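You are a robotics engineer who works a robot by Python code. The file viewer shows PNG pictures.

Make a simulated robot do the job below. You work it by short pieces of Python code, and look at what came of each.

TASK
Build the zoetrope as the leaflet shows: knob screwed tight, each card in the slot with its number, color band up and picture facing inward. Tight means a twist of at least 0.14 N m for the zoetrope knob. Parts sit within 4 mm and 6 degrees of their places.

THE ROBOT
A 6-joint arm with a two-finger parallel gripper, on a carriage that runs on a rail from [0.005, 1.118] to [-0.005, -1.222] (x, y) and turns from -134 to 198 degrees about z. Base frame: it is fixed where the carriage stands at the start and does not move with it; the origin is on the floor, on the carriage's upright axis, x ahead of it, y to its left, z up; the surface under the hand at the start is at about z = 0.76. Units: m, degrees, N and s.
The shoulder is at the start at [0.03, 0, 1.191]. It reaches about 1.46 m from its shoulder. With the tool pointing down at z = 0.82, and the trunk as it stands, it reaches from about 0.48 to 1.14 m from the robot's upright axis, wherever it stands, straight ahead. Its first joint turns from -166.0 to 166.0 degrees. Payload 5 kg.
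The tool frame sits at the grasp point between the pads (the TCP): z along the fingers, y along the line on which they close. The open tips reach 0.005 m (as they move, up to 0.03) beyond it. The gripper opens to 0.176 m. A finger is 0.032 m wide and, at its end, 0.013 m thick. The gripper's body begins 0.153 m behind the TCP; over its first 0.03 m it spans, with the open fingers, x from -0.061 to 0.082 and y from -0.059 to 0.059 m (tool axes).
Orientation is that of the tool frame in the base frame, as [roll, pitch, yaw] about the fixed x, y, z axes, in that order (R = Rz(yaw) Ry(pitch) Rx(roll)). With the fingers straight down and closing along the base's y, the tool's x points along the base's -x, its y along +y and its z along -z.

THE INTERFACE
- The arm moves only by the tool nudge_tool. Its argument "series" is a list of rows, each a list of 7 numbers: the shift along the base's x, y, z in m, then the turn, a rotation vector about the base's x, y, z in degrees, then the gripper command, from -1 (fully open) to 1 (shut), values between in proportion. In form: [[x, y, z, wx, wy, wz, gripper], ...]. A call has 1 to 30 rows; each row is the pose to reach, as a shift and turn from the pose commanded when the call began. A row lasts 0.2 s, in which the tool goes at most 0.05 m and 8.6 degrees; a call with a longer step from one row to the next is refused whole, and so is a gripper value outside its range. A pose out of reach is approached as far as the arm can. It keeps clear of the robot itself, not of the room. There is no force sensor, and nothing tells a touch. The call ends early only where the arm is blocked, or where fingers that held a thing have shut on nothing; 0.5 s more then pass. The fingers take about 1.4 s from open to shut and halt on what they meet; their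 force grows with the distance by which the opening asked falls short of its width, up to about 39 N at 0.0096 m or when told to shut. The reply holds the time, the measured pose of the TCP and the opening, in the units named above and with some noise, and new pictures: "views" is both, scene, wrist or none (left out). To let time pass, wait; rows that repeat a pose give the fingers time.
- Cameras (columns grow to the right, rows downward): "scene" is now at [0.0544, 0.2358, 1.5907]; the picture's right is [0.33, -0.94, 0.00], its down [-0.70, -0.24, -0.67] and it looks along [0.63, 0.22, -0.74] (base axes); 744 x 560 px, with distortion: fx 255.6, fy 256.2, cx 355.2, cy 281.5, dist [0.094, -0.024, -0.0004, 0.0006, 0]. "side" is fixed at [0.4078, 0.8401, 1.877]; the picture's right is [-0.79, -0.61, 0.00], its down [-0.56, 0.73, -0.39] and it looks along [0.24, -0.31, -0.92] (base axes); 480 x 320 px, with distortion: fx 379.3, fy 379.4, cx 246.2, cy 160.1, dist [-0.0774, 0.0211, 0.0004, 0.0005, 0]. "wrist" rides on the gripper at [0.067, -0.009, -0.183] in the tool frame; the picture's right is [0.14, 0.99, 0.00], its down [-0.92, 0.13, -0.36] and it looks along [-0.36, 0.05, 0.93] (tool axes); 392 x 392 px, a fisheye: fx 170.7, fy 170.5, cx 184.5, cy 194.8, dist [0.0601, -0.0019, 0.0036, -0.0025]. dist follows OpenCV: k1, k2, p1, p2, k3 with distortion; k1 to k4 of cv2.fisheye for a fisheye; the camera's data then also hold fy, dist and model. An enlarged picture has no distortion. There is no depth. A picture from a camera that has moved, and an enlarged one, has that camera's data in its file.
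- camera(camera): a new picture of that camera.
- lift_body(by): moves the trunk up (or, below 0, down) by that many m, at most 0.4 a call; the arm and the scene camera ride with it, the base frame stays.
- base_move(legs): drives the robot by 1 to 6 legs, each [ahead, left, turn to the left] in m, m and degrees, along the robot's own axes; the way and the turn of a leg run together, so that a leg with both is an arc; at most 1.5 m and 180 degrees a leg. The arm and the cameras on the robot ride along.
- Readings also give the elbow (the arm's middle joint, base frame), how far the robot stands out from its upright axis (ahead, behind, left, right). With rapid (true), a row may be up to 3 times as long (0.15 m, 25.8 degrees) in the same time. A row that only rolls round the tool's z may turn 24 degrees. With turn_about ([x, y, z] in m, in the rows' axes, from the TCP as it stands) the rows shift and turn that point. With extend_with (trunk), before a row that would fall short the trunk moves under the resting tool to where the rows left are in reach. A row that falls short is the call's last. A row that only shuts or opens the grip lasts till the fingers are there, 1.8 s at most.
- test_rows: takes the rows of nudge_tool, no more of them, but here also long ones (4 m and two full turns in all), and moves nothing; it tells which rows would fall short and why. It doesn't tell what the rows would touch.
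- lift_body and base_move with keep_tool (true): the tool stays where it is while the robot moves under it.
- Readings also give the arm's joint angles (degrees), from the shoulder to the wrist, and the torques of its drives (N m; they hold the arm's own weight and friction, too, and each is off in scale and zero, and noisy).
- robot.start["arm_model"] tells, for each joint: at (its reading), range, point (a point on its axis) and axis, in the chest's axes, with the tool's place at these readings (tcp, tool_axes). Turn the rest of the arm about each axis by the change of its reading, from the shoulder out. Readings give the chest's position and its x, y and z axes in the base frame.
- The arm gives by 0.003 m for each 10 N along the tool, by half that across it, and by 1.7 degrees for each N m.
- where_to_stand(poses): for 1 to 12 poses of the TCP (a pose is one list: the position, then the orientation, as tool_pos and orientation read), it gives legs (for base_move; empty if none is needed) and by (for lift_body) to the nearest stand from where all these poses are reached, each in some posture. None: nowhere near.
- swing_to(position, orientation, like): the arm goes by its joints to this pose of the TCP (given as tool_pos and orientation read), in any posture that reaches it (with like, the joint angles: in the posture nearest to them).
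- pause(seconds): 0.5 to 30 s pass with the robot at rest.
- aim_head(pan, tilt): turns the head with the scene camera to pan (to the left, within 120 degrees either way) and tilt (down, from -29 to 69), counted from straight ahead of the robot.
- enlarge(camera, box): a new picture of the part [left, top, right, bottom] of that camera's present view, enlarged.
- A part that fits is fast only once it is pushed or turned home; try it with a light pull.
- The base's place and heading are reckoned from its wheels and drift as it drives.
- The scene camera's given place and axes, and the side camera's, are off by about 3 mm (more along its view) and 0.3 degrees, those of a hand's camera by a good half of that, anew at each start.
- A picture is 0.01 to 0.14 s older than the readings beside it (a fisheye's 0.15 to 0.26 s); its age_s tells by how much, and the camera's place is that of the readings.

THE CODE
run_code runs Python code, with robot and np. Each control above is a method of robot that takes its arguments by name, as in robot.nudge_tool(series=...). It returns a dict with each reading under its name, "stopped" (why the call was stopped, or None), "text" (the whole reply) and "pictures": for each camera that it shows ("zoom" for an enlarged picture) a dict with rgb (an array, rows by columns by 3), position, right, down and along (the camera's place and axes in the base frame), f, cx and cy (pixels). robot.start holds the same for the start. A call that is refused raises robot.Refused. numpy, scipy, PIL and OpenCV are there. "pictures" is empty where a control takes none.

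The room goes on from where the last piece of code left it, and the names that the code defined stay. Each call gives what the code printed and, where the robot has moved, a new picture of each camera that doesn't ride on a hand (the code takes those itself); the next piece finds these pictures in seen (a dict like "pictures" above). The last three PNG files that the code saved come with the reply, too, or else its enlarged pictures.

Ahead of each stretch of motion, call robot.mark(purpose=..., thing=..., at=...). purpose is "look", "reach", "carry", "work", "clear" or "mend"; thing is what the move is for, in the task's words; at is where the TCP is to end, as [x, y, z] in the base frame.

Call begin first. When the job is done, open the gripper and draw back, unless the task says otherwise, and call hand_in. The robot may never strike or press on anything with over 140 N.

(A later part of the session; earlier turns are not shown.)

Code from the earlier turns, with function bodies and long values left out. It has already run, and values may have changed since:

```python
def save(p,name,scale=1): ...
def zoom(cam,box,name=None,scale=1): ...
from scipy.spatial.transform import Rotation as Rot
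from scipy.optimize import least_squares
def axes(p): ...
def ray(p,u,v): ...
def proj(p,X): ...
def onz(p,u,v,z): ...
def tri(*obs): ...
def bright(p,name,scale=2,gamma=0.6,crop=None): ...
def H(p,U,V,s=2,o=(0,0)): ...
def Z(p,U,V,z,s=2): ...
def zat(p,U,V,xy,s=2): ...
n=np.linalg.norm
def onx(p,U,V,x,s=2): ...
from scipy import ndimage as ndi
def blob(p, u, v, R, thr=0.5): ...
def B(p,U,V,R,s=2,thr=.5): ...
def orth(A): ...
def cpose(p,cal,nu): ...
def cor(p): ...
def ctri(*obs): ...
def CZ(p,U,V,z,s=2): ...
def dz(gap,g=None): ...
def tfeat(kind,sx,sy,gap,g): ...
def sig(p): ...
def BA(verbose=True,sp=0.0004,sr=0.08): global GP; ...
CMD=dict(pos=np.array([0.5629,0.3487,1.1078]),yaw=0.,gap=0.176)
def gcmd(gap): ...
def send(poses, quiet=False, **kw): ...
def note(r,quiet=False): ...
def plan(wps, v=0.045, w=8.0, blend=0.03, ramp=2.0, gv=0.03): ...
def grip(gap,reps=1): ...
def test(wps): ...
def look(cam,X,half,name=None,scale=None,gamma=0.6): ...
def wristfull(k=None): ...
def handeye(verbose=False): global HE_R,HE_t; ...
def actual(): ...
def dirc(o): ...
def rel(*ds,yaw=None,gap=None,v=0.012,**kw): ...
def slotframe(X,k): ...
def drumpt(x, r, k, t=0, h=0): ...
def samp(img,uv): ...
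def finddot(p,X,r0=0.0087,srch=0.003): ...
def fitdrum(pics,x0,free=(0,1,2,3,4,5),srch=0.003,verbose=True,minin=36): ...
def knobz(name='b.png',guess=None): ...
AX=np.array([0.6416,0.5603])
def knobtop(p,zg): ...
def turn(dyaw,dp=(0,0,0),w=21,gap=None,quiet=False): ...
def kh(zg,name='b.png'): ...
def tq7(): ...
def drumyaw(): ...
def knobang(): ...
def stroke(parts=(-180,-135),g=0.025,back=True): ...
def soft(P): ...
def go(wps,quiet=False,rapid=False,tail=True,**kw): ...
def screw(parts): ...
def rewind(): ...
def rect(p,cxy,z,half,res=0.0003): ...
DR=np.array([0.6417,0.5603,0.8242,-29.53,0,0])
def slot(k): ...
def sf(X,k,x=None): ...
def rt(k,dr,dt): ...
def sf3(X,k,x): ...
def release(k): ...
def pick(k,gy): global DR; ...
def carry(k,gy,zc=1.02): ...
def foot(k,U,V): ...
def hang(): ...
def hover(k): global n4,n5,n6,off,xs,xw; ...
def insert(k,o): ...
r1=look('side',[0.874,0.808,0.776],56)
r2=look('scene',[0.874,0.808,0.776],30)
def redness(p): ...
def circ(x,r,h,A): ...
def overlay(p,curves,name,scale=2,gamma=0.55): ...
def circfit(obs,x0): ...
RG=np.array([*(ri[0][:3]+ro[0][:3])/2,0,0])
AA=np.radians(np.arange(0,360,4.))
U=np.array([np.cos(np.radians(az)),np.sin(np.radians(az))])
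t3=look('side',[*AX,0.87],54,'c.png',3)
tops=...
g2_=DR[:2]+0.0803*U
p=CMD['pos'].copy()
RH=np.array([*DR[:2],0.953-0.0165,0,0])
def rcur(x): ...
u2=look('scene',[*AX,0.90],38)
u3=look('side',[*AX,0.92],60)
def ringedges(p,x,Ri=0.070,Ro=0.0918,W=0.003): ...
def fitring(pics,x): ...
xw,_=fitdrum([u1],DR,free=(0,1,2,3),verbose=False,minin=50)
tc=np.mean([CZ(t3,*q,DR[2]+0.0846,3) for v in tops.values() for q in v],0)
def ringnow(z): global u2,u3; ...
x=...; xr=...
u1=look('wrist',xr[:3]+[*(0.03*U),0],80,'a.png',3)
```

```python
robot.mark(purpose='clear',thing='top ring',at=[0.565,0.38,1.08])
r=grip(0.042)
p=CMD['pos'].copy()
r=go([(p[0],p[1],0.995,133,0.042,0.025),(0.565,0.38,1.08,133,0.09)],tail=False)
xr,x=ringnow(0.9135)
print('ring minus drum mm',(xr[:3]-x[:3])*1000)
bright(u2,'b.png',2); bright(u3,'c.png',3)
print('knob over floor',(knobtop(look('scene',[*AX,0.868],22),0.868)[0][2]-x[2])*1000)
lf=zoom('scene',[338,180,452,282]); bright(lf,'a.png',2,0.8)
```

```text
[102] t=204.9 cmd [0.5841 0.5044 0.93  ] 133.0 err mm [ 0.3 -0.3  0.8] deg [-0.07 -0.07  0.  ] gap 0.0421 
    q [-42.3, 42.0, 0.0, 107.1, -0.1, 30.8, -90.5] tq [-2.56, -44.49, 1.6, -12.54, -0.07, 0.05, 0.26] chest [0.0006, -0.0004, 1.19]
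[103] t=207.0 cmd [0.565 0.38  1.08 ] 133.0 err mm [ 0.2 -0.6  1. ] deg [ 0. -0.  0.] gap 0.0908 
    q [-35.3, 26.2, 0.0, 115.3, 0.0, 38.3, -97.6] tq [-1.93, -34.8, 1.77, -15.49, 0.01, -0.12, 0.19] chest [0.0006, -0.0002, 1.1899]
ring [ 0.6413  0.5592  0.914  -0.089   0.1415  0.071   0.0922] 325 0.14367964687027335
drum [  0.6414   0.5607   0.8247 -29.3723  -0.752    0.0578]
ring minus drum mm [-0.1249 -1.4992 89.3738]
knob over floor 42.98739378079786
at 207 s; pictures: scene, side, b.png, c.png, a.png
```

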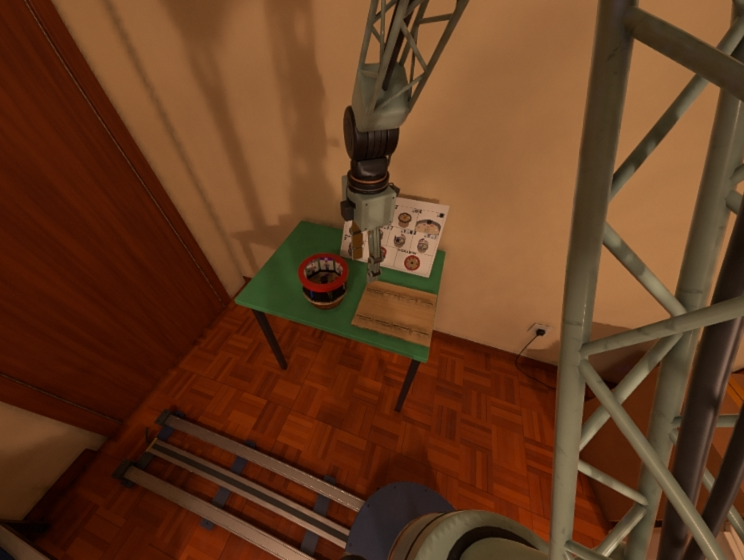

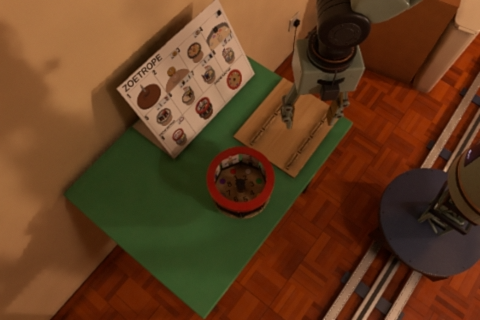

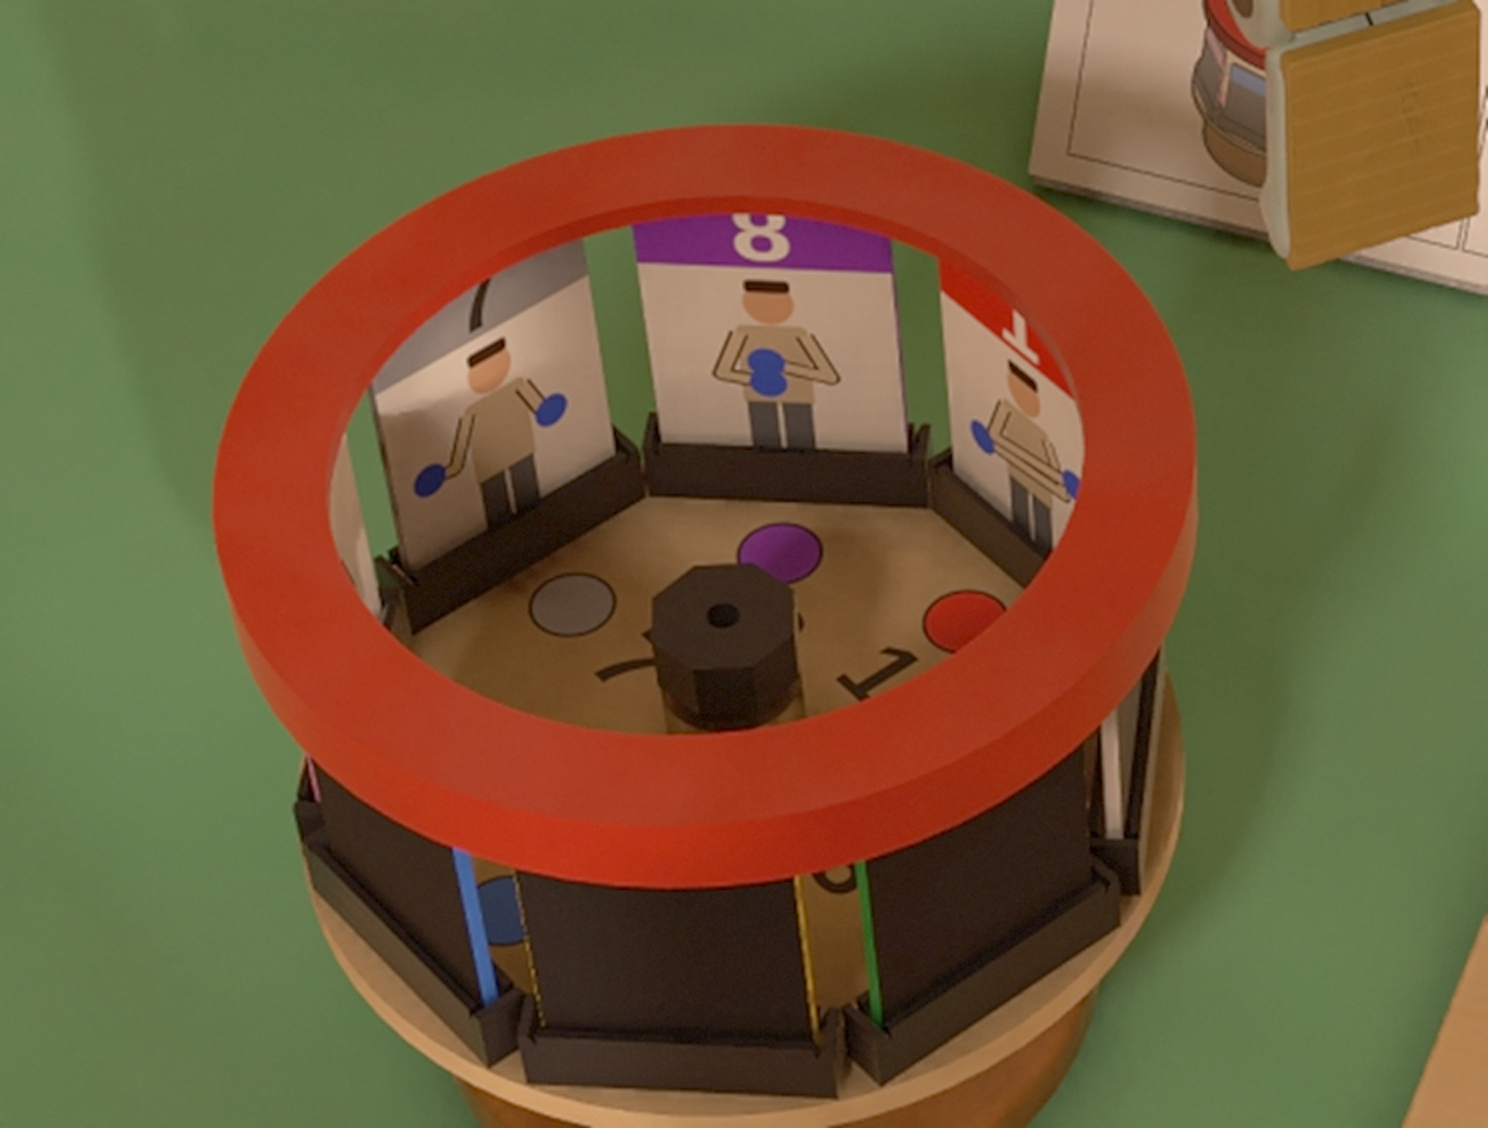

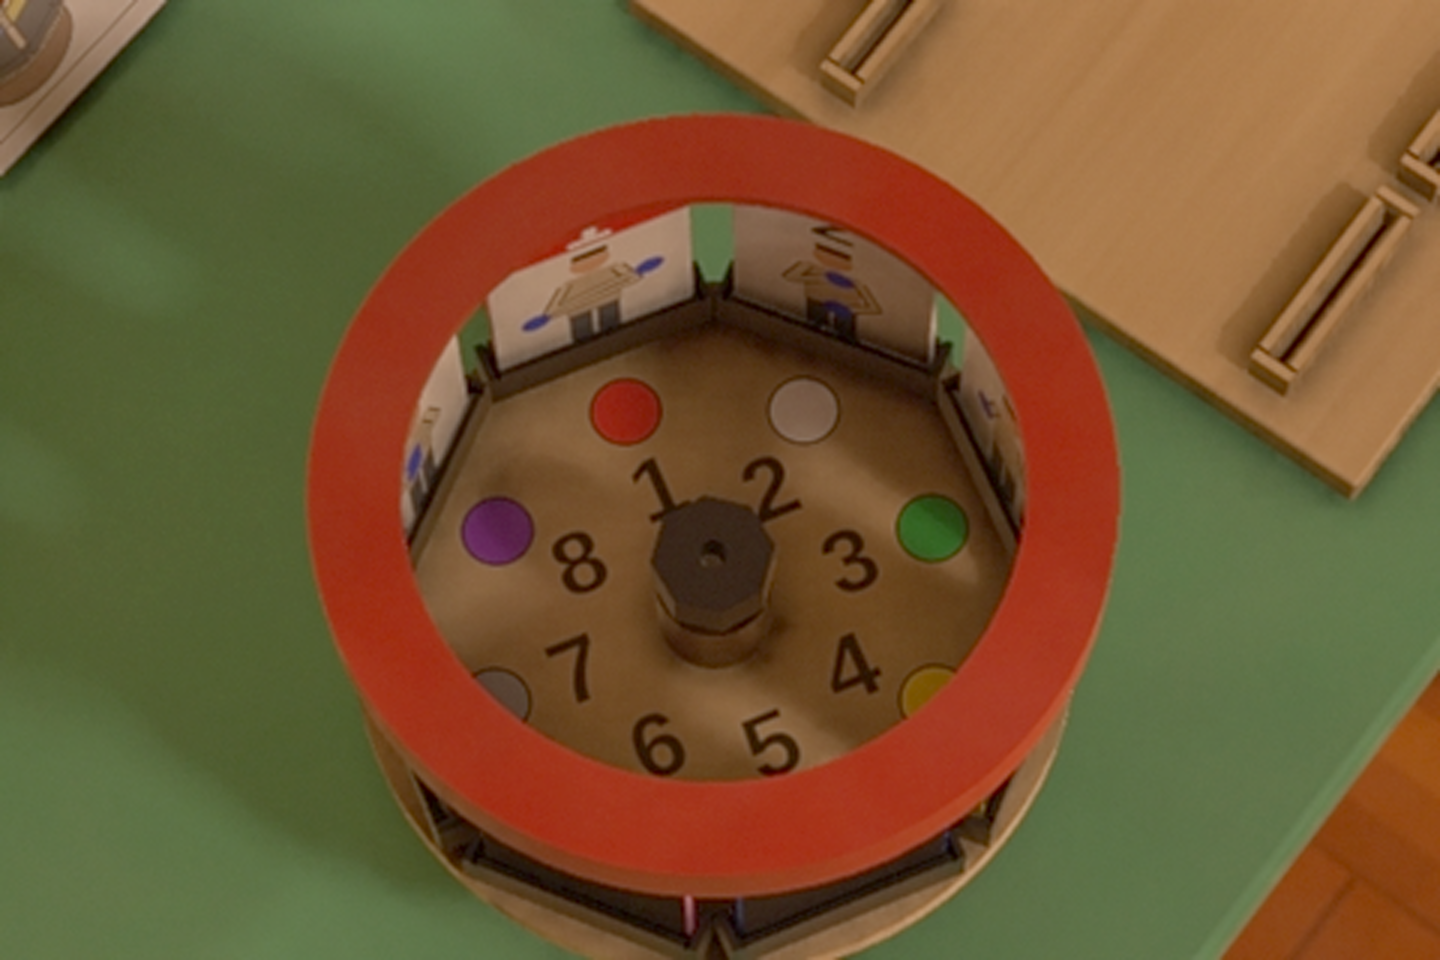

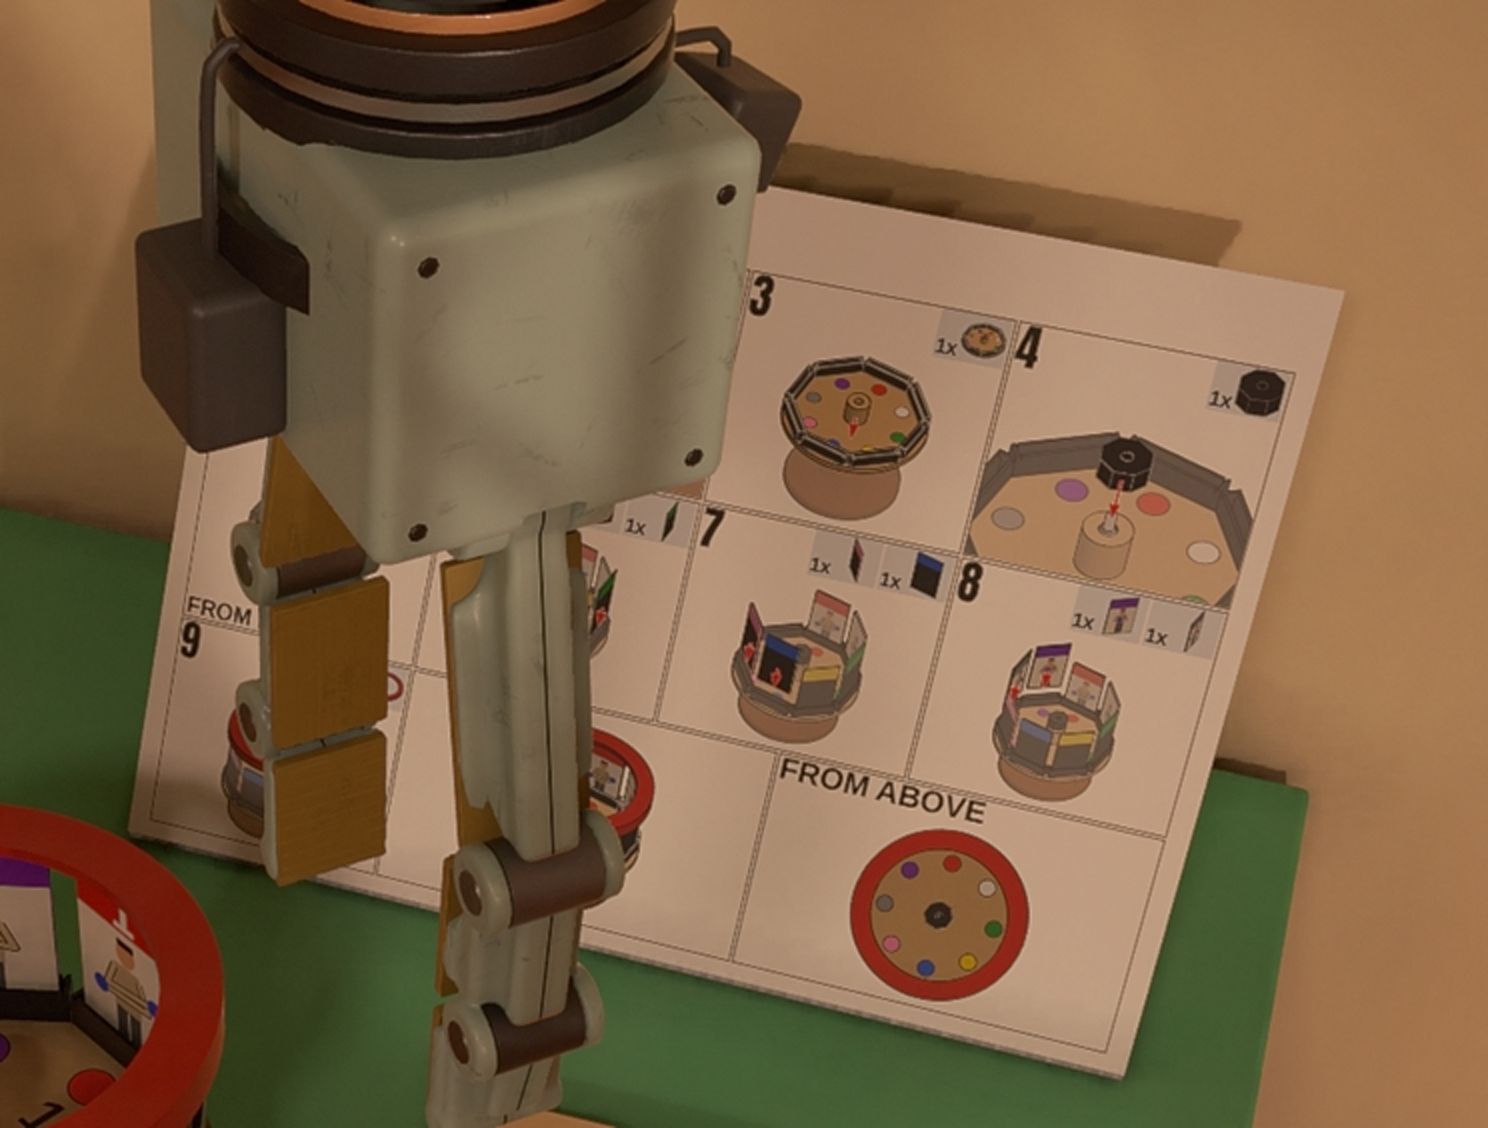

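Request:
hand_in()

```text
Handed in.
```

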